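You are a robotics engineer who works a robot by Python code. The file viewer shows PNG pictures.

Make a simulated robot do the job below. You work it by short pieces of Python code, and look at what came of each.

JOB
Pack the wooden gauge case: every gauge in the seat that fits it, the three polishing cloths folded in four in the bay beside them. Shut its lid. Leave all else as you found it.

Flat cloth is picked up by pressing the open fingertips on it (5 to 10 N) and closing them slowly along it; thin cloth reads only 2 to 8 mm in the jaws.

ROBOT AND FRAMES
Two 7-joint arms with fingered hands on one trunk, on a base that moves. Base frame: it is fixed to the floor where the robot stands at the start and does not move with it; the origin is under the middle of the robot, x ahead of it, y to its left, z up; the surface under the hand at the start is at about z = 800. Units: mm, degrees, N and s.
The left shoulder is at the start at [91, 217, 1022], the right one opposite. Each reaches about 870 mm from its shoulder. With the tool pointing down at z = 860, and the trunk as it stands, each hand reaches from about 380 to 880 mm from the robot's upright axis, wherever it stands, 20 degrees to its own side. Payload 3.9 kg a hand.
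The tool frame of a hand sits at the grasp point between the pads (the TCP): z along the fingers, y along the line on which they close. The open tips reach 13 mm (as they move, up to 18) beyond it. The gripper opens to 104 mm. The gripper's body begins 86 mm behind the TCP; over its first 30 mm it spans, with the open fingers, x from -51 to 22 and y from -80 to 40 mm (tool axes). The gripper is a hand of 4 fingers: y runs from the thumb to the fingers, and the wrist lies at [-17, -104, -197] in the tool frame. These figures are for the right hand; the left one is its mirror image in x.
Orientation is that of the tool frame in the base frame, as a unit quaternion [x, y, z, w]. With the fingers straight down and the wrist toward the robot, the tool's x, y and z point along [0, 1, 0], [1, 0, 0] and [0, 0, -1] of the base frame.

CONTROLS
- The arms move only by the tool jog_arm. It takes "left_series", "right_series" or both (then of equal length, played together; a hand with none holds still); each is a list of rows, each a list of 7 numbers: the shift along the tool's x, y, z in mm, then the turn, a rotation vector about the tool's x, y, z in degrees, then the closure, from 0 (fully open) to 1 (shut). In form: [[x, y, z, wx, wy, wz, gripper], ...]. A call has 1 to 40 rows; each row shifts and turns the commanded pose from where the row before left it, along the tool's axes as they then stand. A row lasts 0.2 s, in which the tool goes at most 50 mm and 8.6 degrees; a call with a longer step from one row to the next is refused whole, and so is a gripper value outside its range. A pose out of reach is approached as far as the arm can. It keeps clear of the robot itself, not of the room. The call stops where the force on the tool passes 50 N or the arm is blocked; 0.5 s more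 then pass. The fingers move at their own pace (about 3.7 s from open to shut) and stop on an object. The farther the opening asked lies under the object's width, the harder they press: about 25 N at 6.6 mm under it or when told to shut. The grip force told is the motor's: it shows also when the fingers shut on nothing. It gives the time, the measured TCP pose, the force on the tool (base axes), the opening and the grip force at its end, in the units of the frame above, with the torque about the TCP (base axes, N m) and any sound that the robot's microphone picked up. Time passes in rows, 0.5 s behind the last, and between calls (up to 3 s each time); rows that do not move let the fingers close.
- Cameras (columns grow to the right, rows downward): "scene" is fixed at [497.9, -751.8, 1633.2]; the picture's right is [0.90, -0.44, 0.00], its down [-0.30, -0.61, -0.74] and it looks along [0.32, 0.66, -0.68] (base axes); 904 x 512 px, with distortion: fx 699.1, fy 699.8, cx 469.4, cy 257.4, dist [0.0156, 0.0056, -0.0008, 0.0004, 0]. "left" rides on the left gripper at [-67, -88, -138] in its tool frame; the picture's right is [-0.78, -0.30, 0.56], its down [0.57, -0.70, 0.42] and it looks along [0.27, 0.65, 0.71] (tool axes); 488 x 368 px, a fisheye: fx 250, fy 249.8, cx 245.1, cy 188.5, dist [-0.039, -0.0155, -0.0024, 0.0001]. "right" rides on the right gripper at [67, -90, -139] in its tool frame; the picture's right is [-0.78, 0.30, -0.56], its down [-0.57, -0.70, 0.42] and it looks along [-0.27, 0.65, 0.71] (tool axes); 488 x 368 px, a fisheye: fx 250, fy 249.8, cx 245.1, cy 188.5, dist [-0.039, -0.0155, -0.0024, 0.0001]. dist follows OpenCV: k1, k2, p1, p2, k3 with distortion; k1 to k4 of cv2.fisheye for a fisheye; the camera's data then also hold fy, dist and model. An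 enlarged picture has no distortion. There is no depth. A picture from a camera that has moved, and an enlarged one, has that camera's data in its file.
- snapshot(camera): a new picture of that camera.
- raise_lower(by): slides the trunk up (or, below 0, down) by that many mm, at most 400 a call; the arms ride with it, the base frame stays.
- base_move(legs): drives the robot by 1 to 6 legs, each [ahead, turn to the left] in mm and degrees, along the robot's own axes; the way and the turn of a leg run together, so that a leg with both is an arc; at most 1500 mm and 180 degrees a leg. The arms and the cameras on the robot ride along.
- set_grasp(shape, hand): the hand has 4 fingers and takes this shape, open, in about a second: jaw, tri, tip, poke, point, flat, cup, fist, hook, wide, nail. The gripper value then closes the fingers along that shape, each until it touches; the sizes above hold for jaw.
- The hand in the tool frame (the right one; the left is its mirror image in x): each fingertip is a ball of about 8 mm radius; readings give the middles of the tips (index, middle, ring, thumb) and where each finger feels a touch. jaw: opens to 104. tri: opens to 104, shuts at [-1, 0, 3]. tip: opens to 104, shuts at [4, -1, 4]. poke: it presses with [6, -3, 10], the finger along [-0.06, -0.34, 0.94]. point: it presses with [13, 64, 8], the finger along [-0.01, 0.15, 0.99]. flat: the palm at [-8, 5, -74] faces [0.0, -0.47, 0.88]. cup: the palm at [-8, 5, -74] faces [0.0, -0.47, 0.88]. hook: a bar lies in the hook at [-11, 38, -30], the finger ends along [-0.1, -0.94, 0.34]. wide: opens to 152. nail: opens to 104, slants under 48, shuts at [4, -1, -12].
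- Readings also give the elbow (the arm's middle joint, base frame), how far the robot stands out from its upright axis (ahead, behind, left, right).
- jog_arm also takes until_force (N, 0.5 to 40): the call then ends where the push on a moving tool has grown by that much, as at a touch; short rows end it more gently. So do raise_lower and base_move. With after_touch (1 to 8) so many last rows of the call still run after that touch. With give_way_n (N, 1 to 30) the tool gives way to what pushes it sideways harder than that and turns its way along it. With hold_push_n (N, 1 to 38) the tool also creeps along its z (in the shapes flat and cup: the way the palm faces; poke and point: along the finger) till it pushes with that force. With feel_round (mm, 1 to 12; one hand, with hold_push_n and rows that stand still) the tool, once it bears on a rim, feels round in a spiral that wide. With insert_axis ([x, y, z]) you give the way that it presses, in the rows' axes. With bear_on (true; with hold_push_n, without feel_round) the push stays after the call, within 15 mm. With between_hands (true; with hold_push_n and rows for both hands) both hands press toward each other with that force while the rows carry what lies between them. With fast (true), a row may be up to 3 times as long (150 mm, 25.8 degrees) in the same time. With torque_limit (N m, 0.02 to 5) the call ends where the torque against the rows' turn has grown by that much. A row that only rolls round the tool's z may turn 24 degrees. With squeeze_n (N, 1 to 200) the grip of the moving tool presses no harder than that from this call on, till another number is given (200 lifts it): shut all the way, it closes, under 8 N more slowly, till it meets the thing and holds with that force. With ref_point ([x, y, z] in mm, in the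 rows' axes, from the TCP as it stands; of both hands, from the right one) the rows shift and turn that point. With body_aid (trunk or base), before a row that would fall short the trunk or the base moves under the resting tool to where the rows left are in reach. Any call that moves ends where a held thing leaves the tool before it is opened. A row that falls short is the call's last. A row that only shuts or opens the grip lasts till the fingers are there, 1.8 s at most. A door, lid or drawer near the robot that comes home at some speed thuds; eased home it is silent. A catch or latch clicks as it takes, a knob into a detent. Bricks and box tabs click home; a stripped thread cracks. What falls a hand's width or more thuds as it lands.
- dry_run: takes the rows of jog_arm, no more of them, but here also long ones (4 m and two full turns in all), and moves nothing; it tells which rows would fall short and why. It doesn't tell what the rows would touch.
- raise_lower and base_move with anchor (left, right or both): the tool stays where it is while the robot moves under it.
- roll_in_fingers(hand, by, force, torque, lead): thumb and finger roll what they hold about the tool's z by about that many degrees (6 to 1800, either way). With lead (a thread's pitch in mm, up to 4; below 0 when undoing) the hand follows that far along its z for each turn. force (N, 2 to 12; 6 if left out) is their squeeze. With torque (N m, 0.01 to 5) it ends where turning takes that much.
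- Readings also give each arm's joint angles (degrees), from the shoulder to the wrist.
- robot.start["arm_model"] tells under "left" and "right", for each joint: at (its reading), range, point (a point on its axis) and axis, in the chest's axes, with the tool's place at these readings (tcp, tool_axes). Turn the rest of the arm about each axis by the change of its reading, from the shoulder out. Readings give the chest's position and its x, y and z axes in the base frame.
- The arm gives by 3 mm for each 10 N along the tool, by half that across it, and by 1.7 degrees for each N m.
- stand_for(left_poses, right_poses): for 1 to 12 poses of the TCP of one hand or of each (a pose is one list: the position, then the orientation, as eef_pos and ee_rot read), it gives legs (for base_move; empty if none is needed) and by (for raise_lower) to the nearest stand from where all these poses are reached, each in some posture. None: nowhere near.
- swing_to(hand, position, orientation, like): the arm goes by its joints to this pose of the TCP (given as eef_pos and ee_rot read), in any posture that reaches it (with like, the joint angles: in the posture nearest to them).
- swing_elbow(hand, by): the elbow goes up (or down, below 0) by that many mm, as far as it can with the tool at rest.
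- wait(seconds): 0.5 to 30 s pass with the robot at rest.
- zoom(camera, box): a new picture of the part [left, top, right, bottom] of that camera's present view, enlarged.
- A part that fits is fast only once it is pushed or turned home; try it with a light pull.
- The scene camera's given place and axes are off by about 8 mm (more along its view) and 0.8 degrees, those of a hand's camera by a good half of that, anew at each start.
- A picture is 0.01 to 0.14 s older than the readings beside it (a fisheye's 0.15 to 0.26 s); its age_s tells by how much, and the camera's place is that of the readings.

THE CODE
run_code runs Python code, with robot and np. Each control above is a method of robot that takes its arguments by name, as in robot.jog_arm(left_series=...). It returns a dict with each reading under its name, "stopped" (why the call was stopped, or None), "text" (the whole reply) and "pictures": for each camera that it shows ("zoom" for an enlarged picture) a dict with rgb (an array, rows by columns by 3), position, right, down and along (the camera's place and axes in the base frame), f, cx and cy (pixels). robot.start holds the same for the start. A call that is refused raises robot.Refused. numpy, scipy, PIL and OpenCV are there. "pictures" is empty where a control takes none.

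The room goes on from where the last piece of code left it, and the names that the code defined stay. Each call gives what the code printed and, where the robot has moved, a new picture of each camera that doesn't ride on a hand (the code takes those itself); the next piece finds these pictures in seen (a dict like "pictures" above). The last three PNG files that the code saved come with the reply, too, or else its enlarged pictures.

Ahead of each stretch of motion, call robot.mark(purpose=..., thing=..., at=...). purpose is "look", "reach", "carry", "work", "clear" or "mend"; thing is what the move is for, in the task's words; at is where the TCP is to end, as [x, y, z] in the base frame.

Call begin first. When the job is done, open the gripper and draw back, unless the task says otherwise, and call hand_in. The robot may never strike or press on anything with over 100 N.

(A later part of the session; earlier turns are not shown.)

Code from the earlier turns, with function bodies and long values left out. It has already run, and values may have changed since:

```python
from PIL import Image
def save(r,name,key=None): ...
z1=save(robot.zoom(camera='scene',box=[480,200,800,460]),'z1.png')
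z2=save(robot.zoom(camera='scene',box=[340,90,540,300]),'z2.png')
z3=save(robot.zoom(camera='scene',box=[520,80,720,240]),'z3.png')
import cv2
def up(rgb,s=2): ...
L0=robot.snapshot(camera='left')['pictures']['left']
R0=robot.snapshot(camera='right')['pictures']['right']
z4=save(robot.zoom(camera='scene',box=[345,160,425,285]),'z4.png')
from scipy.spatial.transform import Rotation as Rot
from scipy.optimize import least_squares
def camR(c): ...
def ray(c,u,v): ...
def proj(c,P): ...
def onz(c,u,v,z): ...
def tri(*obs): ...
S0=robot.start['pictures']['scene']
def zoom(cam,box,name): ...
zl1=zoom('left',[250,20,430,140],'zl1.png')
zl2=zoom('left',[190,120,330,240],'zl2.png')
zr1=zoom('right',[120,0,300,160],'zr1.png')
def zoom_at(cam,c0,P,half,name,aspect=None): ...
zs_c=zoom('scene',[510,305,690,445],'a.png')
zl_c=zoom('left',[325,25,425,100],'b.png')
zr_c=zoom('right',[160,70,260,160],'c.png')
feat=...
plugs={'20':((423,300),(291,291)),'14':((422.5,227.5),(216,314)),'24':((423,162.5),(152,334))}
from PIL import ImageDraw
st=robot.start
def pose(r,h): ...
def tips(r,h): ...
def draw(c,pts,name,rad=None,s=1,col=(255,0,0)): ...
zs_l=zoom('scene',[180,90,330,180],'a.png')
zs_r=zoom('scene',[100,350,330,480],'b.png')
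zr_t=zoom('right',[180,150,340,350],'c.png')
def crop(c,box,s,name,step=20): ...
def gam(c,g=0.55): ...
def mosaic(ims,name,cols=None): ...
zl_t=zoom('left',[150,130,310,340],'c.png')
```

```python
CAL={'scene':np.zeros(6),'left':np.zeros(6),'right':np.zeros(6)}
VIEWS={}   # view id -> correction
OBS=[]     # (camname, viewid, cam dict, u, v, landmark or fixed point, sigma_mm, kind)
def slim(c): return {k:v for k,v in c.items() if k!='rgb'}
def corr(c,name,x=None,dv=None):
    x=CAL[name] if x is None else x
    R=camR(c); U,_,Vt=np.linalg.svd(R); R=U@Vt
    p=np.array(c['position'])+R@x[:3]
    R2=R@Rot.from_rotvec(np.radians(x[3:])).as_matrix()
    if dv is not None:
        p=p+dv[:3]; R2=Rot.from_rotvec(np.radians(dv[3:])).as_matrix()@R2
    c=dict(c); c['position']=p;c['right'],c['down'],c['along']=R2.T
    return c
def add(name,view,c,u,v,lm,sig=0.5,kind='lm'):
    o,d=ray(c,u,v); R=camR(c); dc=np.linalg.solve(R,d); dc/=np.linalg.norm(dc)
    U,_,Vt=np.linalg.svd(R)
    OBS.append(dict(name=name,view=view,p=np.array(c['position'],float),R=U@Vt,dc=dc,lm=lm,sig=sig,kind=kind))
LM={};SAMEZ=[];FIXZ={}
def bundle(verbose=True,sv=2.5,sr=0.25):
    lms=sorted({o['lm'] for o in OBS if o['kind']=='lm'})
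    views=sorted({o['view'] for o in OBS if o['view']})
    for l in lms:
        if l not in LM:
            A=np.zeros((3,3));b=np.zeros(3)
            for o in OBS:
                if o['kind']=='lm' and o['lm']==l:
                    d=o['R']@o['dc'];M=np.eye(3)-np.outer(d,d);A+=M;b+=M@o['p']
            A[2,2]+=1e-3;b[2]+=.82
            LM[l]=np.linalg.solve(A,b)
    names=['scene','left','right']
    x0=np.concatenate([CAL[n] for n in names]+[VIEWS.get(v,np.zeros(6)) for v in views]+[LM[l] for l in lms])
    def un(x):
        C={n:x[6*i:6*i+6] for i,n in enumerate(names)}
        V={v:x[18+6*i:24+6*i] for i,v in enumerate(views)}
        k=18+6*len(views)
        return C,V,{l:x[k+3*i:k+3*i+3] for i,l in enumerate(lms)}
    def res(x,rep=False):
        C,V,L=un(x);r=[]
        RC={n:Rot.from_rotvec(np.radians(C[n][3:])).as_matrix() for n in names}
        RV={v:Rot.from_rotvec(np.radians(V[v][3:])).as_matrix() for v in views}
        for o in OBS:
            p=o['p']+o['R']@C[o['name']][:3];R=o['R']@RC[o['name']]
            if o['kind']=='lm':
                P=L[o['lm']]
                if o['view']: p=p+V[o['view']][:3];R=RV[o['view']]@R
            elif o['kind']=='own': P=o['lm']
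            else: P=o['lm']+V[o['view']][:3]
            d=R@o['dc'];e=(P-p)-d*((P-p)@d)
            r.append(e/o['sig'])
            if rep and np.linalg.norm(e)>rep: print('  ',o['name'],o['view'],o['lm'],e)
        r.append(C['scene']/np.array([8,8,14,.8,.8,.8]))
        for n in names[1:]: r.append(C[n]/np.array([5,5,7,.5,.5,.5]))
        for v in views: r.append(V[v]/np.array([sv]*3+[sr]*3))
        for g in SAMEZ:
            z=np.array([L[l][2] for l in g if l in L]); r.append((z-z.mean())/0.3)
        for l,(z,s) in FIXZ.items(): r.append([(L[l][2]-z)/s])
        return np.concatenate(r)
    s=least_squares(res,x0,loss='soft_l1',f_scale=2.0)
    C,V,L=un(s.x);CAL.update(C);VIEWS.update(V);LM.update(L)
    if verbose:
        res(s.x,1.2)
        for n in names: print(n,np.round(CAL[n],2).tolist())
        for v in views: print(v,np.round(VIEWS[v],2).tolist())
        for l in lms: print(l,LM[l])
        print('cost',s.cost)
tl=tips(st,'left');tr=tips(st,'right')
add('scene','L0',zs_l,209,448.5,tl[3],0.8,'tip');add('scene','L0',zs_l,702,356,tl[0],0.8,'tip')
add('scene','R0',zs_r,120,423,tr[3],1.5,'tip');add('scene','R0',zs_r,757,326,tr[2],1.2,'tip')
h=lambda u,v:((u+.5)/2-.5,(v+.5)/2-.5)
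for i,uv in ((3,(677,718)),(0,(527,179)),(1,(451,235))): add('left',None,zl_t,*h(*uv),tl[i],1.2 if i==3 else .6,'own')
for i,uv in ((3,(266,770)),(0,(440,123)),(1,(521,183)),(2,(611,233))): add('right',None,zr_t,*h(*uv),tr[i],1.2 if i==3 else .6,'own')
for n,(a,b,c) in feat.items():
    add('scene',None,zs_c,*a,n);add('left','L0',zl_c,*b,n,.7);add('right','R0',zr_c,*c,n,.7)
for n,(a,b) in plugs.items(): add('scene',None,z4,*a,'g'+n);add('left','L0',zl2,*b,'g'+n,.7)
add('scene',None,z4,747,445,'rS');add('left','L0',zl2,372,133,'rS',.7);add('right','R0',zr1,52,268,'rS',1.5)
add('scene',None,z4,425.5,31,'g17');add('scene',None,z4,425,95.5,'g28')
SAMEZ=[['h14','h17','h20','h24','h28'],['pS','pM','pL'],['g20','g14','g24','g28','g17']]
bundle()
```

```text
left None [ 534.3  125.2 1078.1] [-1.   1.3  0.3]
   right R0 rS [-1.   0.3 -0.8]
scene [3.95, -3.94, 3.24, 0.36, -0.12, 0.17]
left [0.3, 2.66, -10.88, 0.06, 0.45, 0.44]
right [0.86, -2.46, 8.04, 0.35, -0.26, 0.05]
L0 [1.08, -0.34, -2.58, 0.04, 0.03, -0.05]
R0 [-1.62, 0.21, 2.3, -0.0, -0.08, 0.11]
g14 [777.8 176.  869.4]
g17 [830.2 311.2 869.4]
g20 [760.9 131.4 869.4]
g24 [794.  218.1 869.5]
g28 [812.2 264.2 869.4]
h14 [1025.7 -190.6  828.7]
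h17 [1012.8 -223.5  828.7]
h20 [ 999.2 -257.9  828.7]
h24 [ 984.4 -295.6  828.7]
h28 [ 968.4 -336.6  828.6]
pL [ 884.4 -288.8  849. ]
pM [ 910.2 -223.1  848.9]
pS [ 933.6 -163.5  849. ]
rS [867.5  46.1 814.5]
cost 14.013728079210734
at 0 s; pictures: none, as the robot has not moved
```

```python
S=corr(S0,'scene')
a=onz(S,336,475,800);b=onz(S,358,107,800)
print(a,b,np.degrees(np.arctan2(*(b-a)[[1,0]]))-90)
print('holes dir',np.degrees(np.arctan2(*(LM['h14']-LM['h28'])[[1,0]]))-90,'rack dir',np.degrees(np.arctan2(*(LM['g17']-LM['g20'])[[1,0]]))-90)
TH=np.radians(-21.2)
RT=Rot.from_euler('z',TH).as_matrix()
def T(P): return np.array(P,float)@RT     # base -> table axes
def B(P): return np.array(P,float)@RT.T   # table axes -> base
for l in LM: print(l,T(LM[l]))
for n,(u,v) in dict(tFL=(358,107),tFR=(336,475),tBR=(833,440),tBL=(648,95),blk=(199,506),greyF=(327,105)).items(): print(n,T(onz(S,u,v,800)))
Z1=corr(z1,'scene');Z2=corr(z2,'scene');Z3=corr(z3,'scene');Z4=corr(z4,'scene');ZL1=corr(zl1,'left',dv=VIEWS['L0']);ZR1=corr(zr1,'right',dv=VIEWS['R0']);ZL2=corr(zl2,'left',dv=VIEWS['L0'])
def t2(n,*o):
    P,e=tri(*o);print(n,T(P),e)
t2('case FL top',(Z1,188,74),(ZL1,35,399),(ZR1,101,225))
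t2('case FR top',(Z1,256,456),(ZL1,361,249),(ZR1,283,455))
t2('case FR bot',(Z1,256,490),(ZL1,355,277),(ZR1,271,470))
t2('case BR top',(Z1,532,436),(ZL1,289,178),(ZR1,356,421))
t2('case BL top',(Z1,399,62),(ZR1,212,229))
t2('lid top R',(Z1,660,249),(ZR1,446,331))
t2('lid top L',(Z3,557,188),(ZR1,275,108))
t2('lid bot R',(Z1,540,429),(ZR1,361,415),(ZL1,285,173))
t2('latch',(Z3,707,373),(ZR1,358,195))
t2('rack top corner',(Z4,491,424),(ZL2,367,272))
t2('rack top corner2',(Z4,372,429),(ZL2,378,349))
t2('rack bot corner2',(Z4,377,471),(ZL2,392,362))
for n,uv in dict(rS=(493,436),rM=(461,200),rL=(454,50)).items(): print(n,T(onz(Z2,*uv,814.5)))
for n,uv in dict(purple=(560,285),).items(): print(n,T(onz(Z2,*uv,815)))
for n,uv in dict(orange=(400,130),teal=(440,340)).items(): print(n,T(onz(Z3,*uv,815)))
for n,uv in dict(bayFL=(207,105),bayBL=(388,97),insFL=(228,229),insBL=(440,215)).items(): print(n,T(onz(Z1,*uv,805)),T(onz(Z1,*uv,828.7)))
zz=zoom('scene',[415,95,470,128],'a.png');zz2=zoom('scene',[415,158,470,191],'b.png');zz3=zoom('scene',[430,255,485,288],'c.png')
print(zz['f'])
```

```text
[ 559.8 -228.6  800. ] [903.5 657.4 800. ] -21.203826249238546
holes dir -21.449048905953276 rack dir -21.057858590136462
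g14 [661.5 445.4 869.4]
g17 [661.4 590.4 869.4]
g20 [661.9 397.7 869.4]
g24 [661.4 490.5 869.5]
g28 [661.7 540.  869.4]
h14 [1025.2  193.2  828.7]
h17 [1025.1  157.9  828.7]
h20 [1024.9  120.9  828.7]
h24 [1024.7   80.3  828.7]
h28 [1024.6   36.4  828.6]
pL [929.   50.6 849. ]
pM [929.3 121.2 848.9]
pS [929.6 185.2 849. ]
rS [792.1 356.7 814.5]
tFL [604.7 939.6 800. ]
tFR [604.6 -10.7 800. ]
tBR [1280.5  -16.6  800. ]
tBL [1288.7  930.4  800. ]
blk [433.3 -38.7 800. ]
greyF [532.4 955.3 800. ]
case FL top [881.  398.5 842.1] [0.3 0.9 0.6]
case FR top [878.5   4.8 840.4] [1.3 3.2 4.1]
case FR bot [880.6   4.2 802. ] [1.2 1.5 2.5]
case BR top [1065.7    4.3  837.8] [1.9 1.1 1.3]
case BL top [1068.4  394.5  844.6] [0.1 0.1]
lid top R [1106.6    5.1 1024.3] [0.4 0.4]
lid top L [1108.7  399.5 1027.9] [0.3 0.3]
lid bot R [1071.5    6.3  845.2] [0.2 1.7 1.6]
latch [1127.   235.5 1037. ] [0.3 0.3]
rack top corner [686.5 369.6 823.6] [0.1 0.1]
rack top corner2 [637.  369.6 824.4] [0.4 0.4]
rack bot corner2 [637.3 369.8 801.1] [0.6 0.6]
rS [792.  356.5 814.5]
rM [786.7 642.1 814.5]
rL [794.5 881.1 814.5]
purple [856.2 521.6 815. ]
orange [1151.1  803.6  815. ]
teal [1120.   562.8  815. ]
bayFL [899.  396.9 805. ] [894.5 370.8 828.7]
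bayBL [1063.2  392.8  805. ] [1054.   366.8  828.7]
insFL [895.6 244.9 805. ] [891.1 223.2 828.7]
insBL [1071.9  244.8  805. ] [1062.4  223.   828.7]
10840.0
at 0 s; pictures: a.png, b.png, c.png
```

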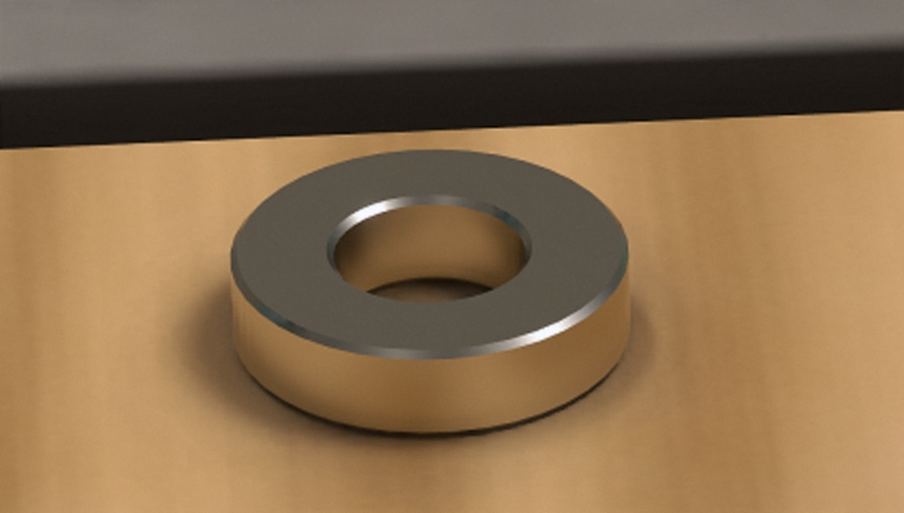

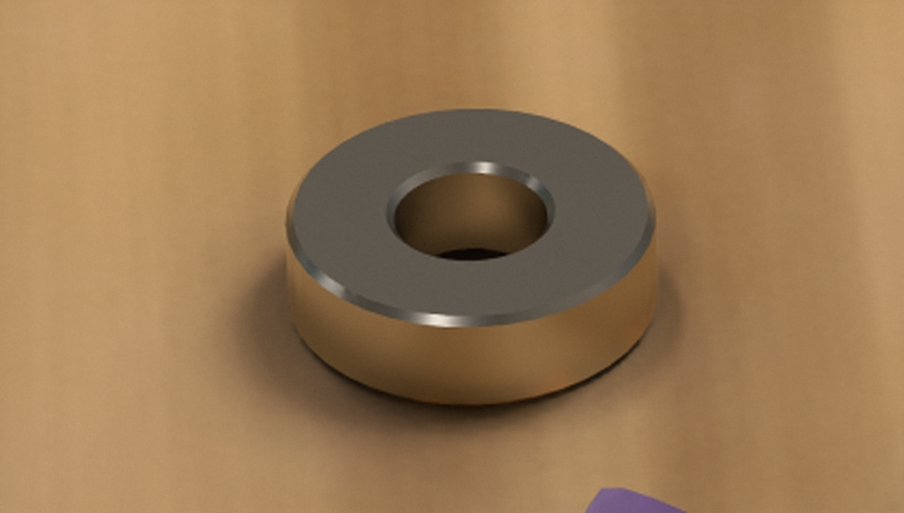

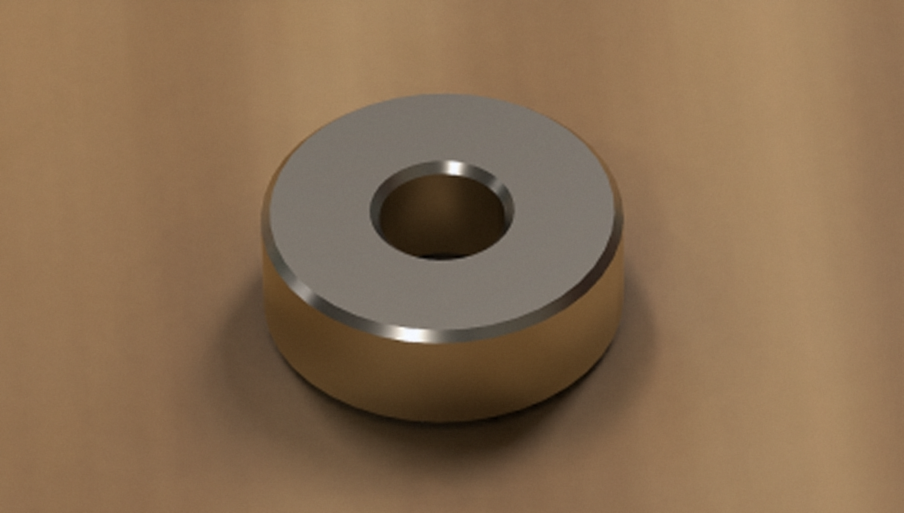

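```python
from scipy.interpolate import CubicSpline, PchipInterpolator
from scipy.spatial.transform import Slerp
RDOWN=np.array([[0,1,0],[1,0,0],[0,0,-1.]]).T
def ori(yaw=0,pitch=0,roll=0):
    # table axes: yaw to the left; pitch>0 tips the fingers ahead; roll>0 tips the fingers to the left
    return RT@Rot.from_euler('z',yaw,degrees=True).as_matrix()@Rot.from_euler('y',-pitch,degrees=True).as_matrix()@Rot.from_euler('x',roll,degrees=True).as_matrix()@RDOWN
def torows(p,R,poses):
    rows=[]
    for P,Q,g in poses:
        rows.append([*(R.T@(P-p)),*Rot.from_matrix(R.T@Q).as_rotvec(degrees=True),float(g)]); p,R=P,Q
    return [[float(x) for x in r] for r in rows]
last=robot.start
def virt(stand,P,Q):
    # pose as if the robot stood at stand (table axes u,v,heading)
    x,y,hd=last['robot x, y, heading']
    Rs=RT@Rot.from_euler('z',stand[2],degrees=True).as_matrix(); Rn=Rot.from_euler('z',hd,degrees=True).as_matrix()
    return np.array([x,y,0])+Rn@Rs.T@(P-B([stand[0],stand[1],0])),Rn@Rs.T@Q
def dry(hand,wps,stand=None):
    p,R=pose(last,hand); ps=[]
    for P,Q in wps:
        P=B(P)
        if stand is not None: P,Q=virt(stand,P,Q)
        ps.append((P,Q,0))
    return robot.dry_run(**{hand+'_series':torows(p,R,ps)})
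for stand in [(320,520,0),(320,500,-10),(280,480,-5),(250,430,0)]:
    for yw in (0,25):
        r=dry('right',[([662,445,930],ori(yw)),([662,445,858],ori(yw)),([662,445,930],ori(yw)),([1025,36,920],ori(-35)),([1025,36,860],ori(-35)),([1025,36,920],ori(-35)),([662,590,930],ori(yw)),([662,590,858],ori(yw))],stand)
        print(stand,yw,r['text'])
Lc=corr(L0,'left');Rc=corr(R0,'right')
for z in (200,300): print(onz(Rc,61,328,z),onz(Rc,20,272,z),onz(Rc,40,368,z),onz(Lc,395,365,z),onz(Lc,462,321,z))
```

```text
(320, 520, 0) 0 right hand would fall short: row 1, 2, 3, 4, 5, 6, 7, 8 (row 1: joint 2, 4 at its end (1 is at the shoulder); short by 172.0 mm and 0.0 degrees; another posture of the arm reaches the last pose; with body_aid the robot looks for a place from which the rows are in reach)
right fingertips at the last pose, as now bent (base frame): [[396.0, 82.0, 854.0], [397.0, 59.0, 854.0], [396.0, 35.0, 858.0], [277.0, 70.0, 856.0]]
(320, 520, 0) 25 right hand would fall short: row 1, 2, 3, 4, 5, 6, 7, 8 (row 1: joint 2, 4 at its end (1 is at the shoulder); short by 156.0 mm and 10.0 degrees; another posture of the arm reaches the last pose; with body_aid the robot looks for a place from which the rows are in reach)
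right fingertips at the last pose, as now bent (base frame): [[386.0, 106.0, 854.0], [396.0, 86.0, 853.0], [405.0, 63.0, 858.0], [283.0, 45.0, 856.0]]
(320, 500, -10) 0 right hand would fall short: row 1, 2, 3, 4, 5, 6, 7, 8 (row 1: joint 4 at its end (1 is at the shoulder); short by 161.0 mm and 3.0 degrees; another posture of the arm reaches the last pose; with body_aid the robot looks for a place from which the rows are in reach)
right fingertips at the last pose, as now bent (base frame): [[372.0, 170.0, 854.0], [377.0, 148.0, 853.0], [381.0, 124.0, 857.0], [257.0, 138.0, 856.0]]
(320, 500, -10) 25 right hand would fall short: row 1, 2, 3, 4, 5, 6, 7, 8 (row 1: joint 4 at its end (1 is at the shoulder); short by 149.0 mm and 12.0 degrees; another posture of the arm reaches the last pose; with body_aid the robot looks for a place from which the rows are in reach)
right fingertips at the last pose, as now bent (base frame): [[358.0, 192.0, 854.0], [372.0, 173.0, 853.0], [385.0, 153.0, 857.0], [267.0, 114.0, 856.0]]
(280, 480, -5) 0 right hand would fall short: row 1, 2, 3, 4 (row 1: joint 4, 6 at its end (1 is at the shoulder); short by 192.0 mm and 3.0 degrees; another posture of the arm reaches the last pose; with body_aid the robot looks for a place from which the rows are in reach)
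right fingertips at the last pose, as now bent (base frame): [[424.0, 160.0, 854.0], [427.0, 137.0, 853.0], [428.0, 113.0, 857.0], [306.0, 138.0, 856.0]]
(280, 480, -5) 25 right hand would fall short: row 1, 2, 3, 4 (row 1: joint 4 at its end (1 is at the shoulder); short by 178.0 mm and 12.0 degrees; another posture of the arm reaches the last pose; with body_aid the robot looks for a place from which the rows are in reach)
right fingertips at the last pose, as now bent (base frame): [[411.0, 183.0, 854.0], [423.0, 164.0, 853.0], [435.0, 142.0, 857.0], [314.0, 113.0, 856.0]]
(250, 430, 0) 0 right hand would fall short: row 1 (row 1: joint 4, 6 at its end (1 is at the shoulder); short by 136.0 mm and 1.0 degrees; another posture of the arm reaches the last pose; with body_aid the robot looks for a place from which the rows are in reach)
right fingertips at the last pose, as now bent (base frame): [[466.0, 172.0, 854.0], [467.0, 149.0, 853.0], [466.0, 125.0, 857.0], [347.0, 160.0, 856.0]]
(250, 430, 0) 25 every row is in reach
right fingertips at the last pose, as now bent (base frame): [[455.0, 196.0, 854.0], [466.0, 176.0, 853.0], [475.0, 153.0, 857.0], [353.0, 135.0, 856.0]]
[ 171.9 -202.1  200. ] [251.  73. 200.] [-116.4 -170.   200. ] [235.  156.4 200. ] [ 210.8 -162.5  200. ]
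[ 190.9 -210.7  300. ] [262.6  39.  300. ] [ -70.9 -181.6  300. ] [260.4 146.7 300. ] [ 238.6 -141.1  300. ]
at 0 s; pictures: scene
```

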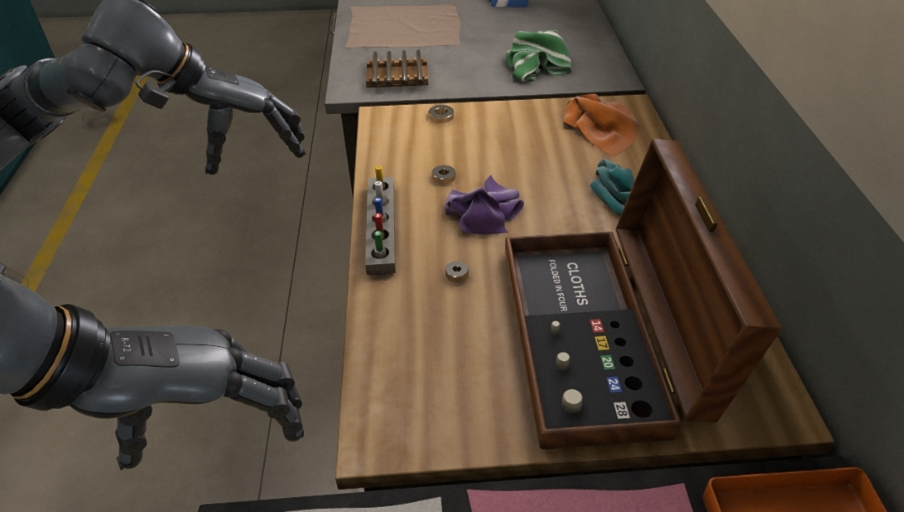

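```python
AM=robot.start['arm_model']
def fk(hand,q):
    m=AM[hand];R=np.eye(3);t=np.zeros(3);pts=[];axs=[]
    for i in range(7):
        a=np.array(m['axis'][i]);a=a/np.linalg.norm(a);p=np.array(m['point'][i])
        pts.append(R@p+t);axs.append(R@a)
        Ri=Rot.from_rotvec(a*np.radians(q[i]-m['at'][i])).as_matrix()
        t=R@(p-Ri@p)+t;R=R@Ri
    return R@np.array(m['tcp'])+t,R@np.array(m['tool_axes']).T,np.array(pts),np.array(axs)
def ik(hand,P,Q,q0=None):
    m=AM[hand];rg=np.array(m['range']);q0=np.array(m['at'] if q0 is None else q0,float)
    mid=rg.mean(1);hw=(rg[:,1]-rg[:,0])/2
    def f(q):
        p,R,pts,_=fk(hand,q)
        return np.r_[p-P,5*Rot.from_matrix(R@Q.T).as_rotvec(degrees=True),1.0*((q-mid)/hw)**5]
    s=least_squares(f,np.clip(q0,rg[:,0]+1,rg[:,1]-1),bounds=(rg[:,0],rg[:,1]))
    return s.x,np.linalg.norm(s.fun[:6]),np.min(np.minimum(s.x-rg[:,0],rg[:,1]-s.x)),fk(hand,s.x)[2][3]
def chk(hand,stand,dz,P,Q):
    Rs=RT@Rot.from_euler('z',stand[2],degrees=True).as_matrix()
    return ik(hand,Rs.T@(B(P)-B([stand[0],stand[1],1002.6+dz])),Rs.T@Q)
tests=[('g20',[662,398,930],10),('g17',[662,590,930],25),('g17lo',[662,590,858],25),('h28',[1025,36,860],-30),('h14',[1025,193,860],-20),('rS',[792,357,808],0),('rM',[787,642,808],30),('rL',[794,881,808],55)]
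for stand in [(300,450,0),(280,420,0),(300,380,0)]:
  for dz in (0,100,200):
    print(stand,dz,' '.join('%s:%.0f/%.0f'%(n,*chk('right',stand,dz,P,ori(y))[1:3]) for n,P,y in tests))
def dry(hand,wps,stand=None,dz=0):
    p,R=pose(last,hand); ps=[]
    for P,Q in wps:
        P=B(P)-[0,0,dz]
        if stand is not None: P,Q=virt(stand,P,Q)
        ps.append((P,Q,0))
    return robot.dry_run(**{hand+'_series':torows(p,R,ps)})
for stand in [(300,450,0),(280,420,0)]:
  for dz in (100,180):
    r=dry('right',[([760,300,1000],ori(0)),([662,445,930],ori(15)),([662,445,858],ori(15)),([662,445,930],ori(15)),([1025,36,920],ori(-35)),([1025,36,860],ori(-35)),([1025,36,920],ori(-35)),([662,590,930],ori(25)),([662,590,858],ori(25)),([794,881,900],ori(55)),([794,881,808],ori(55))],stand,dz)
    print(stand,dz,r['text'].split('\n')[0])
```

```text
(300, 450, 0) 0 g20:51/0 g17:0/11 g17lo:0/9 h28:0/50 h14:0/47 rS:0/6 rM:0/37 rL:16/0
(300, 450, 0) 100 g20:0/0 g17:0/10 g17lo:0/13 h28:0/56 h14:0/51 rS:0/14 rM:0/42 rL:30/0
(300, 450, 0) 200 g20:0/4 g17:0/15 g17lo:0/23 h28:0/61 h14:0/56 rS:0/25 rM:0/35 rL:56/0
(280, 420, 0) 0 g20:25/0 g17:0/19 g17lo:0/17 h28:0/49 h14:0/47 rS:0/10 rM:0/42 rL:47/0
(280, 420, 0) 100 g20:23/0 g17:0/17 g17lo:0/21 h28:0/54 h14:0/51 rS:0/17 rM:0/36 rL:61/0
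(280, 420, 0) 200 g20:0/10 g17:0/23 g17lo:0/30 h28:0/60 h14:0/55 rS:0/29 rM:0/30 rL:86/0
(300, 380, 0) 0 g20:16/0 g17:0/24 g17lo:0/23 h28:0/47 h14:0/45 rS:0/10 rM:0/36 rL:70/0
(300, 380, 0) 100 g20:18/0 g17:0/23 g17lo:0/26 h28:0/51 h14:0/48 rS:0/17 rM:0/30 rL:86/0
(300, 380, 0) 200 g20:0/13 g17:0/28 g17lo:0/33 h28:0/56 h14:0/52 rS:0/29 rM:0/23 rL:112/0
(300, 450, 0) 100 right hand would fall short: row 1, 2, 3, 4, 5, 10, 11 (row 1: joint 4, 6 at its end (1 is at the shoulder); short by 69.0 mm and 0.0 degrees; no clear posture reaches the last pose from here; with body_aid the robot looks for a place from which the rows are in reach)
(300, 450, 0) 180 right hand would fall short: row 2, 3, 4, 5, 6, 7, 8, 9, 10, 11 (row 2: joint 1, 4 at its end (1 is at the shoulder); short by 182.0 mm and 14.0 degrees; no clear posture reaches the last pose from here; with body_aid the robot looks for a place from which the rows are in reach)
(280, 420, 0) 100 right hand would fall short: row 2, 10, 11 (row 2: joint 4, 6 at its end (1 is at the shoulder); short by 128.0 mm and 11.0 degrees; no clear posture reaches the last pose from here; with body_aid the robot looks for a place from which the rows are in reach)
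(280, 420, 0) 180 right hand would fall short: row 10, 11 (row 10: the arm would meet the robot's body; short by 104.0 mm and 10.0 degrees; no clear posture reaches the last pose from here; with body_aid the robot looks for a place from which the rows are in reach)
at 0 s; pictures: scene
```

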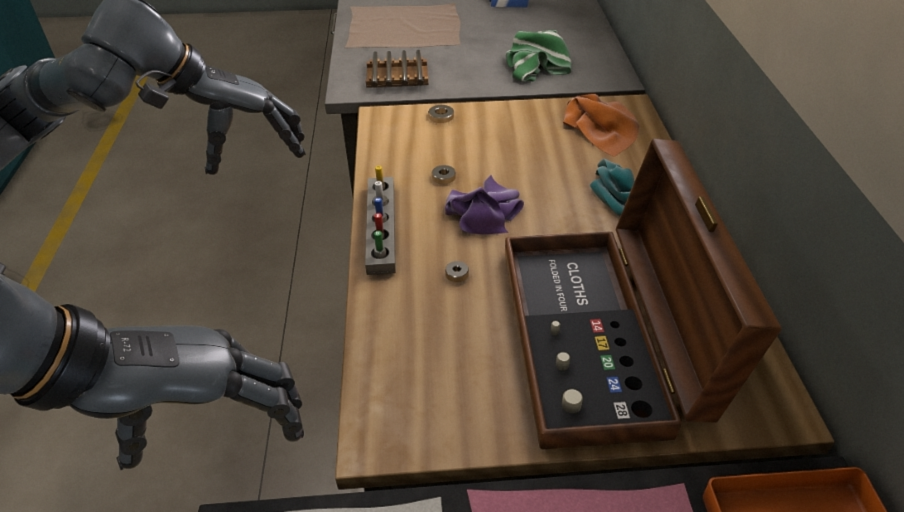

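```python
def dry(hand,wps,stand=None,dz=0,show=True):
    p,R=pose(last,hand); ps=[]
    for P,Q in wps:
        P=B(P)-[0,0,dz]
        if stand is not None: P,Q=virt(stand,P,Q)
        ps.append((P,Q,0))
    t=robot.dry_run(**{hand+'_series':torows(p,R,ps)})['text']
    return t.split('\n')[0]
for stand in [(250,400,0),(240,420,0)]:
  for dz in (120,170):
    print(stand,dz,' '.join('%s:%.0f/%.0f'%(n,*chk('right',stand,dz,P,ori(y))[1:3]) for n,P,y in tests))
    print(dry('right',[([760,300,1100],ori(0)),([662,445,930],ori(20)),([662,445,858],ori(20)),([662,445,930],ori(20)),([1025,36,920],ori(-30)),([1025,36,860],ori(-30)),([1025,36,920],ori(-30)),([662,590,930],ori(25)),([662,590,858],ori(25)),([662,398,930],ori(20)),([787,642,808],ori(30))],stand,dz))
```

```text
(250, 400, 0) 120 g20:0/0 g17:0/25 g17lo:0/29 h28:0/55 h14:0/52 rS:0/26 rM:0/30 rL:92/0
every row is in reach
(250, 400, 0) 170 g20:0/12 g17:0/28 g17lo:0/34 h28:0/51 h14:0/55 rS:0/32 rM:0/27 rL:104/0
every row is in reach
(240, 420, 0) 120 g20:0/0 g17:0/23 g17lo:0/27 h28:0/50 h14:0/54 rS:0/26 rM:0/33 rL:81/0
every row is in reach
(240, 420, 0) 170 g20:0/12 g17:0/26 g17lo:0/32 h28:0/43 h14:0/54 rS:0/32 rM:0/30 rL:93/0
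every row is in reach
at 0 s; pictures: scene
```

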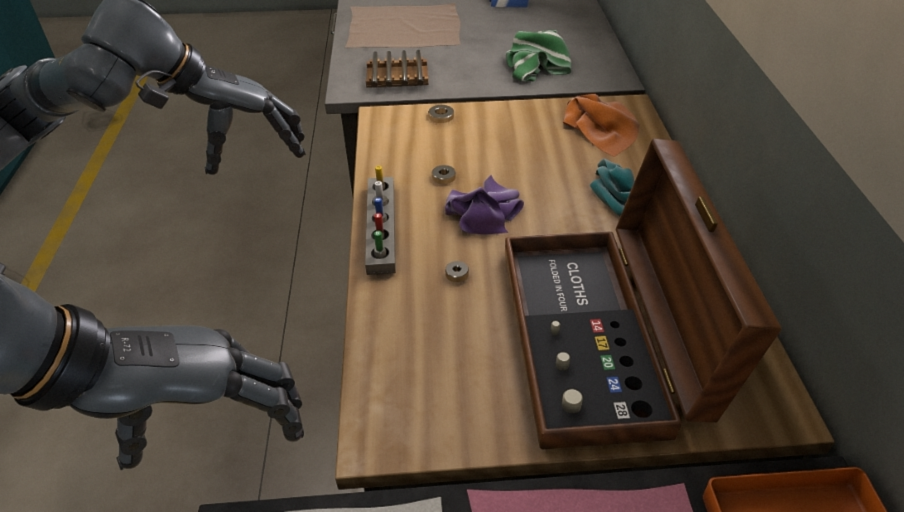

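```python
def standnow():
    x,y,hd=last['robot x, y, heading']; t=T([x,y,0]); return np.array([t[0],t[1],hd-np.degrees(TH)])
def integ(s,legs):
    u,v,h=s;h=np.radians(h)
    for d,a in legs:
        a=np.radians(a)
        if abs(a)<1e-6: u+=d*np.cos(h);v+=d*np.sin(h)
        else: u+=d/a*(np.sin(h+a)-np.sin(h));v-=d/a*(np.cos(h+a)-np.cos(h))
        h+=a
    return np.array([u,v,np.degrees(h)])
def plan(goal,arc=90,x0=(45,300)):
    s=standnow()
    legs=lambda x:[[arc,x[0]],[x[1],0],[arc,goal[2]-s[2]-x[0]]]
    x=least_squares(lambda x:(integ(s,legs(x))-goal)[:2],x0).x
    return [[float(a),float(b)] for a,b in legs(x)]
def rep(r,hands=('left','right')):
    global last
    last=r
    print('t=%.1f'%r['clock'],'stopped:',r['stopped'])
    for h in hands:
        p,R=pose(r,h); e=Rot.from_matrix(RT.T@R@RDOWN.T).as_euler('ZYX',degrees=True)
        print(' ',h,'T',T(p),'ypr',e*[1,-1,1],'F',T(r[h+'_ft_force']),'w',r[h+'_width'],'gf',r[h+'_gripper_force'],{k:v for k,v in r.items() if k.startswith(h) and ('touch' in k or 'feel' in k or 'mean' in k)})
    for k in r:
        if k not in robot.start and not k.startswith(('left','right')): print('  ',k,r[k])
    return r
legs=plan([250,400,0],110);print(legs)
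robot.mark(purpose='reach',thing='plug gauge 14',at=B([661.5,445.4,858]).tolist())
rep(robot.raise_lower(by=170))
r=rep(robot.base_move(legs=legs));print(r['text']);print(standnow())
```

```text
[[110.0, 48.91118634382925], [283.07176598110055, 0.0], [110.0, -70.21118634382925]]
t=2.7 stopped: None
  left T [ 509.8  330.4 1248.9] ypr [21.   0.1 -0.1] F [-0.3 -0.1  0.3] w 103.6 gf 0.1 {}
  right T [ 559.6 -170.7 1318.4] ypr [21.2 -0.2  0.2] F [-0.1  0.1  0.3] w 103.6 gf 0.1 {}
t=10.1 stopped: None
  left T [ 848.9  539.7 1249.3] ypr [ 0.6  0.1 -0.1] F [-0.1 -0.4  0. ] w 103.6 gf 0.1 {}
  right T [ 720.    52.1 1319.7] ypr [ 0.6 -0.3  0.2] F [-0.1  0.1  0.1] w 103.6 gf 0.1 {}
clock: 10.1
left_eef_pos: [986.6, 196.2, 1249.3]
left_ee_rot: [0.822, 0.569, 0.0, 0.001]
left_ft_force: [-0.2, -0.3, 0.0]
left_ft_torque: [0.06, -0.02, 0.02]
left_width: 103.6
left_gripper_force: 0.1
left_shape: jaw
left_fingertips: [[-12.0, 59.2, 2.3], [11.3, 59.7, 3.9], [35.3, 60.0, -0.3], [0.9, -59.9, 1.2]]
left_joint angles: [89.0, 60.7, -47.1, 104.9, 75.1, -98.3, 59.6]
left_elbow: [818.2, 538.9, 1262.0]
right_eef_pos: [690.1, -211.8, 1319.7]
right_ee_rot: [0.822, 0.569, 0.0, -0.003]
right_ft_force: [-0.1, 0.1, 0.1]
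right_ft_torque: [-0.01, -0.01, -0.01]
right_width: 103.6
right_gripper_force: 0.1
right_shape: jaw
right_fingertips: [[11.6, 58.9, 3.2], [-10.8, 60.3, 4.5], [-34.8, 59.7, -0.4], [0.4, -60.0, 1.4]]
right_joint angles: [54.6, 102.6, -4.0, 110.4, 103.2, -98.0, 34.3]
right_elbow: [330.1, -218.1, 1275.2]
trunk travel left (down, up): [-626.0, 314.0]
robot x, y, heading: [386.6, 286.9, -20.5]
stands out: [670.0, 240.0, 460.0, 560.0]
chest position: [386.6, 287.6, 1172.6]
chest axes: [[0.9365, -0.3508, -0.0001], [0.3508, 0.9365, -0.0004], [0.0002, 0.0003, 1.0]]
[256.7 407.3   0.7]
at 10 s; pictures: scene
```

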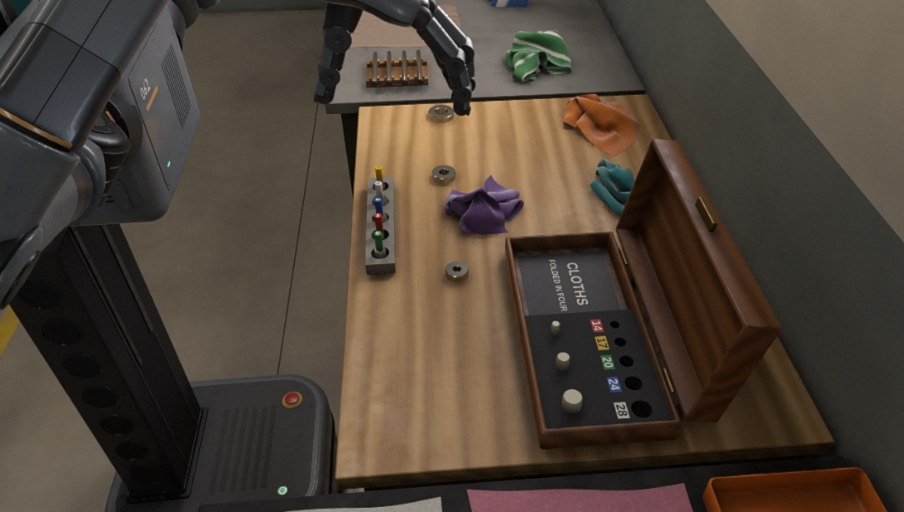

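```python
r=rep(robot.set_grasp(shape='tri',hand='right'));print(r['right_fingertips'])
def snap(cam,name=None,s=2):
    c=robot.snapshot(camera=cam)['pictures'][cam]
    if name: up(c['rgb'],s).save(name)
    return c
L1=snap('left','l.png');R1=snap('right','r.png')
```

```text
t=11.0 stopped: None
  left T [ 849.1  538.7 1249.3] ypr [ 0.6  0.1 -0.1] F [-0.2  0.   0. ] w 103.6 gf 0.1 {}
  right T [ 720.4   51.7 1319.5] ypr [ 0.6 -0.3  0.2] F [-0.1 -0.   0. ] w 104.0 gf 0.0 {}
[[11.6, 58.9, 3.2], [-10.8, 60.3, 4.5], [-30.2, -7.2, -48.3], [0.4, -60.0, 1.4]]
at 11 s; pictures: scene, l.png, r.png
```

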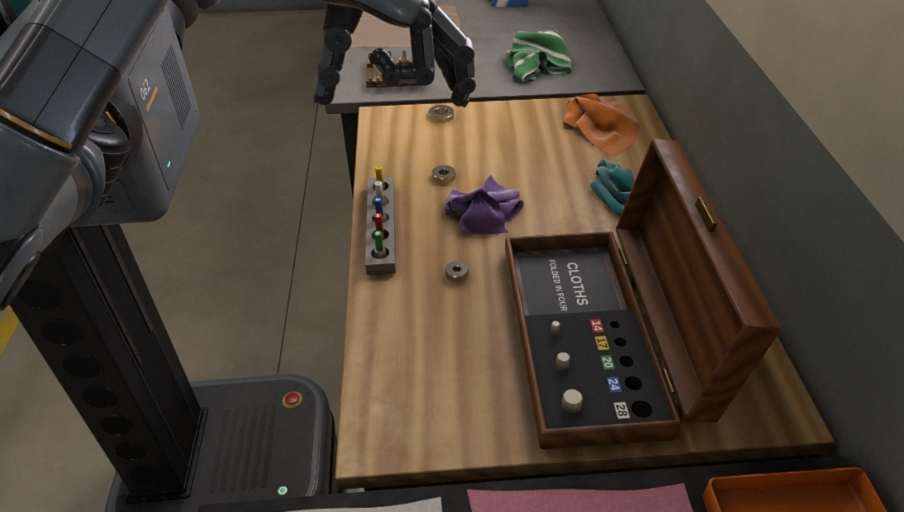

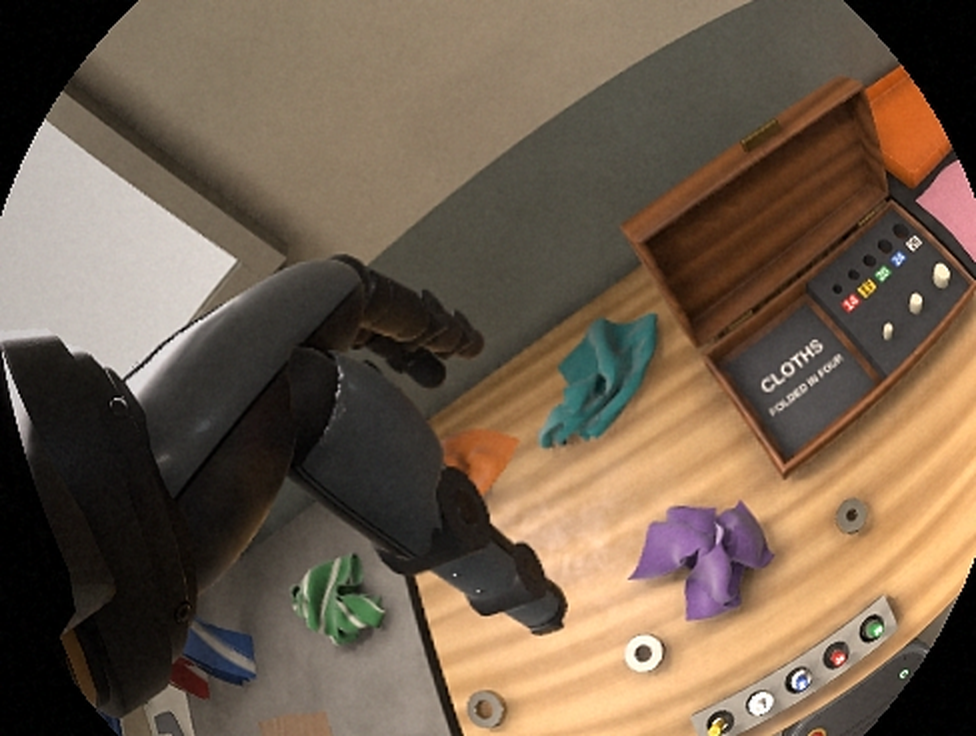

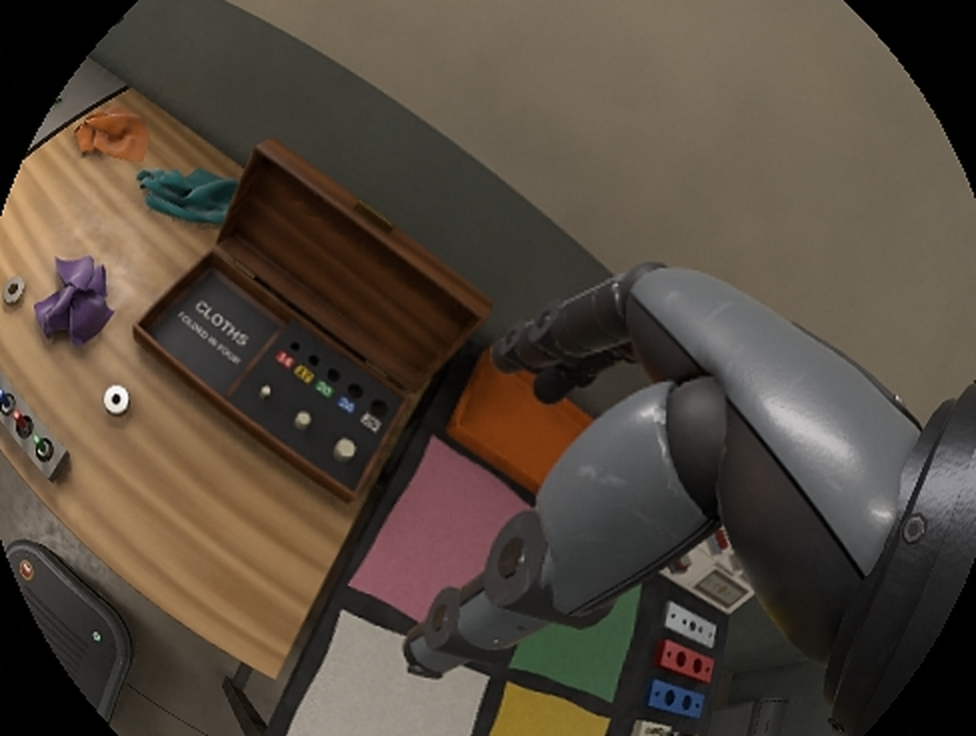

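```python
from scipy.ndimage import map_coordinates, gaussian_filter
def zoomP(cam,c0,Pt,half_mm):
    # enlarged picture round the table point Pt; c0 = present plain picture of that camera
    cc=corr(c0,cam)
    pts=[B(np.array(Pt)+[a*half_mm,b*half_mm,0]) for a in(-1,1) for b in (-1,1)]
    uv=proj(cc,pts);h,w=c0['rgb'].shape[:2]
    box=[max(0,np.floor(uv[:,0].min())),max(0,np.floor(uv[:,1].min())),min(w,np.ceil(uv[:,0].max())),min(h,np.ceil(uv[:,1].max()))]
    return robot.zoom(camera=cam,box=[int(b) for b in box])['pictures']['zoom']
def top(c,ctr,half,z,s=2,step=20,name=None,marks=(),g=1.0,grid=True):
    hu,hv=(half,half) if np.isscalar(half) else half
    us=ctr[0]+hu-(np.arange(int(2*hu*s))+.5)/s; vs=ctr[1]+hv-(np.arange(int(2*hv*s))+.5)/s
    U,V=np.meshgrid(us,vs,indexing='ij')
    uv=proj(c,B(np.c_[U.ravel(),V.ravel(),np.full(U.size,z)])).astype(np.float32)
    im=cv2.remap(c['rgb'],uv[:,0].reshape(U.shape),uv[:,1].reshape(U.shape),cv2.INTER_CUBIC)
    if g!=1: im=(255*(im/255.)**g).astype(np.uint8)
    im=Image.fromarray(im);d=ImageDraw.Draw(im)
    X=lambda v:(ctr[1]+hv-v)*s;Y=lambda u:(ctr[0]+hu-u)*s
    if grid:
      for u in range(int(np.ceil((ctr[0]-hu)/step))*step,int(ctr[0]+hu),step):
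        d.text((2,Y(u)-5),str(u),fill=(255,255,0))
        for v in range(int(np.ceil((ctr[1]-hv)/step))*step,int(ctr[1]+hv),step):
            d.ellipse([X(v)-1,Y(u)-1,X(v)+1,Y(u)+1],fill=(0,255,255) if (u%100 or v%100) else (255,0,0))
      for v in range(int(np.ceil((ctr[1]-hv)/step))*step,int(ctr[1]+hv),step): d.text((X(v)-9,2),str(v),fill=(255,255,0))
    for m in marks:
        r=m[2]*s if len(m)>2 else 3
        d.ellipse([X(m[1])-r,Y(m[0])-r,X(m[1])+r,Y(m[0])+r],outline=(255,0,0))
    if name: im.save(name)
    return im
def circ(c,Pt,r0,rs=1.0,search=5,arc=None):
    # fit a level circle of radius about r0 at the height of Pt (table axes)
    img=gaussian_filter(np.sqrt(c['rgb'].astype(float)),(0.8,0.8,0))
    a=np.linspace(0,2*np.pi,72,endpoint=False) if arc is None else np.radians(np.linspace(*arc,48))
    cs=np.c_[np.cos(a),np.sin(a),0*a]
    def score(X):
        X=np.atleast_2d(X);ctr=np.c_[X[:,:2],np.full(len(X),Pt[2])][:,None]
        vals=[]
        for dr in(-.35,.35):
            uv=proj(c,B((ctr+cs[None]*(X[:,2,None,None]+dr)).reshape(-1,3)))
            vals.append(np.stack([map_coordinates(img[...,k],[uv[:,1],uv[:,0]],order=1,mode='nearest') for k in range(3)],1))
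        return np.sqrt(np.linalg.norm(vals[0]-vals[1],axis=1)).reshape(len(X),-1).mean(1)
    g=np.arange(-search,search+.01,.5)
    X=np.array([[Pt[0]+i,Pt[1]+j,r0+k] for i in g for j in g for k in np.arange(-rs,rs+.01,.5)])
    x=X[np.argmax(score(X))]
    g=np.arange(-.4,.41,.1)
    X=np.array([x+[i,j,k] for i in g for j in g for k in g]);return X[np.argmax(score(X))]
RAD={'h14':7.7,'h17':9.2,'h20':10.7,'h24':12.7,'h28':14.7,'pS':5.3,'pM':8.3,'pL':12.3,'rS':8,'rM':11,'rL':15,'g14':6,'g17':6,'g20':6,'g24':6,'g28':6}
LM['rM']=B([786.7,642.1,814.5]);LM['rL']=B([794.5,881.1,814.5])
def survey(cam,c0,names,name,search=5,dv=None):
    ims=[];out={}
    for n in names:
        Pt=T(LM[n]);z=zoomP(cam,c0,Pt,30);c=corr(z,cam,dv=dv)
        x=circ(c,Pt,RAD[n],search=search)
        print(n,np.round(x,1),'d',np.round(x[:2]-Pt[:2],1))
        ims.append(top(c,Pt,22,Pt[2],5,10,marks=[x],g=.6,grid=False))
        out[n]=(slim(z),proj(c,B([x[0],x[1],Pt[2]])),x)
    mosaic(ims,name,min(len(ims),6));return out
oS=survey('scene',S0,['h14','h17','h20','h24','h28','pS','pM','pL','rS','rM','rL','g14','g17','g20','g24','g28'],'a.png',2)
oL=survey('left',L1,['h14','h17','h20','h24','h28','pS','pM','pL','rS','rM','rL','g14','g17','g20','g24','g28'],'b.png',7)
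oR=survey('right',R1,['h14','h17','h20','h24','h28','pS','pM','pL','rS','rM','g14','g20','g24'],'c.png',7)
```

```text
h14 [1025.1  193.1    7.6] d [-0.1 -0.1]
h17 [1024.9  158.     9. ] d [-0.2  0.1]
h20 [1024.8  120.7   10.5] d [-0.1 -0.2]
h24 [1024.6   80.5   12.5] d [-0.1  0.2]
h28 [1024.3   36.3   14.5] d [-0.3 -0.1]
pS [929.9 185.5   5. ] d [0.3 0.3]
pM [929.6 121.2   8. ] d [0.3 0. ]
pL [929.2  50.7  12. ] d [0.2 0.1]
rS [792.1 355.7   7. ] d [ 0. -1.]
rM [786.6 642.7   9.9] d [-0.1  0.6]
rL [794.8 879.7  15.1] d [ 0.3 -1.4]
g14 [661.6 445.9   6. ] d [0.1 0.5]
g17 [661.2 591.1   6. ] d [-0.2  0.7]
g20 [661.7 397.6   6. ] d [-0.2 -0.1]
g24 [661.3 490.8   6. ] d [-0.1  0.3]
g28 [661.3 540.5   6.1] d [-0.4  0.5]
h14 [1025.5  191.3    7.5] d [ 0.3 -1.9]
h17 [1025.3  156.1    9. ] d [ 0.2 -1.8]
h20 [1025.1  118.9   10.5] d [ 0.2 -2. ]
h24 [1025.1   78.6   12.5] d [ 0.4 -1.7]
h28 [1024.9   34.4   14.5] d [ 0.3 -2. ]
pS [929.2 185.1   6.5] d [-0.4 -0.1]
pM [928.9 120.8   9.4] d [-0.4 -0.4]
pL [928.5  50.7  13.4] d [-0.5  0.1]
rS [791.5 357.    7.3] d [-0.6  0.3]
rM [786.7 642.2  11. ] d [0.  0.1]
rL [795.1 876.3  15. ] d [ 0.6 -4.8]
g14 [661.3 446.    6. ] d [-0.2  0.6]
g17 [661.4 590.6   6.1] d [0.  0.2]
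g20 [659.1 398.9   4.7] d [-2.8  1.2]
g24 [661.2 491.1   6.1] d [-0.2  0.6]
g28 [661.3 540.4   6.2] d [-0.4  0.4]
h14 [1024.8  190.4    7.4] d [-0.4 -2.8]
h17 [1024.7  155.6    8.9] d [-0.4 -2.3]
h20 [1024.5  118.7   10.4] d [-0.4 -2.2]
h24 [1024.3   78.8   12.4] d [-0.4 -1.5]
h28 [1024.2   35.1   14.3] d [-0.4 -1.3]
pS [930.3 183.    5.2] d [ 0.7 -2.2]
pM [930.  119.4   8.3] d [ 0.7 -1.8]
pL [928.1  49.6  13.5] d [-0.9 -1. ]
rS [793.1 353.    7.9] d [ 1.  -3.7]
rM [787.4 637.1  10.9] d [ 0.7 -5. ]
g14 [663.3 441.1   5.9] d [ 1.8 -4.3]
g20 [663.2 393.5   6.1] d [ 1.3 -4.2]
g24 [663.1 485.5   6. ] d [ 1.7 -5. ]
at 11 s; pictures: a.png, b.png, c.png
```

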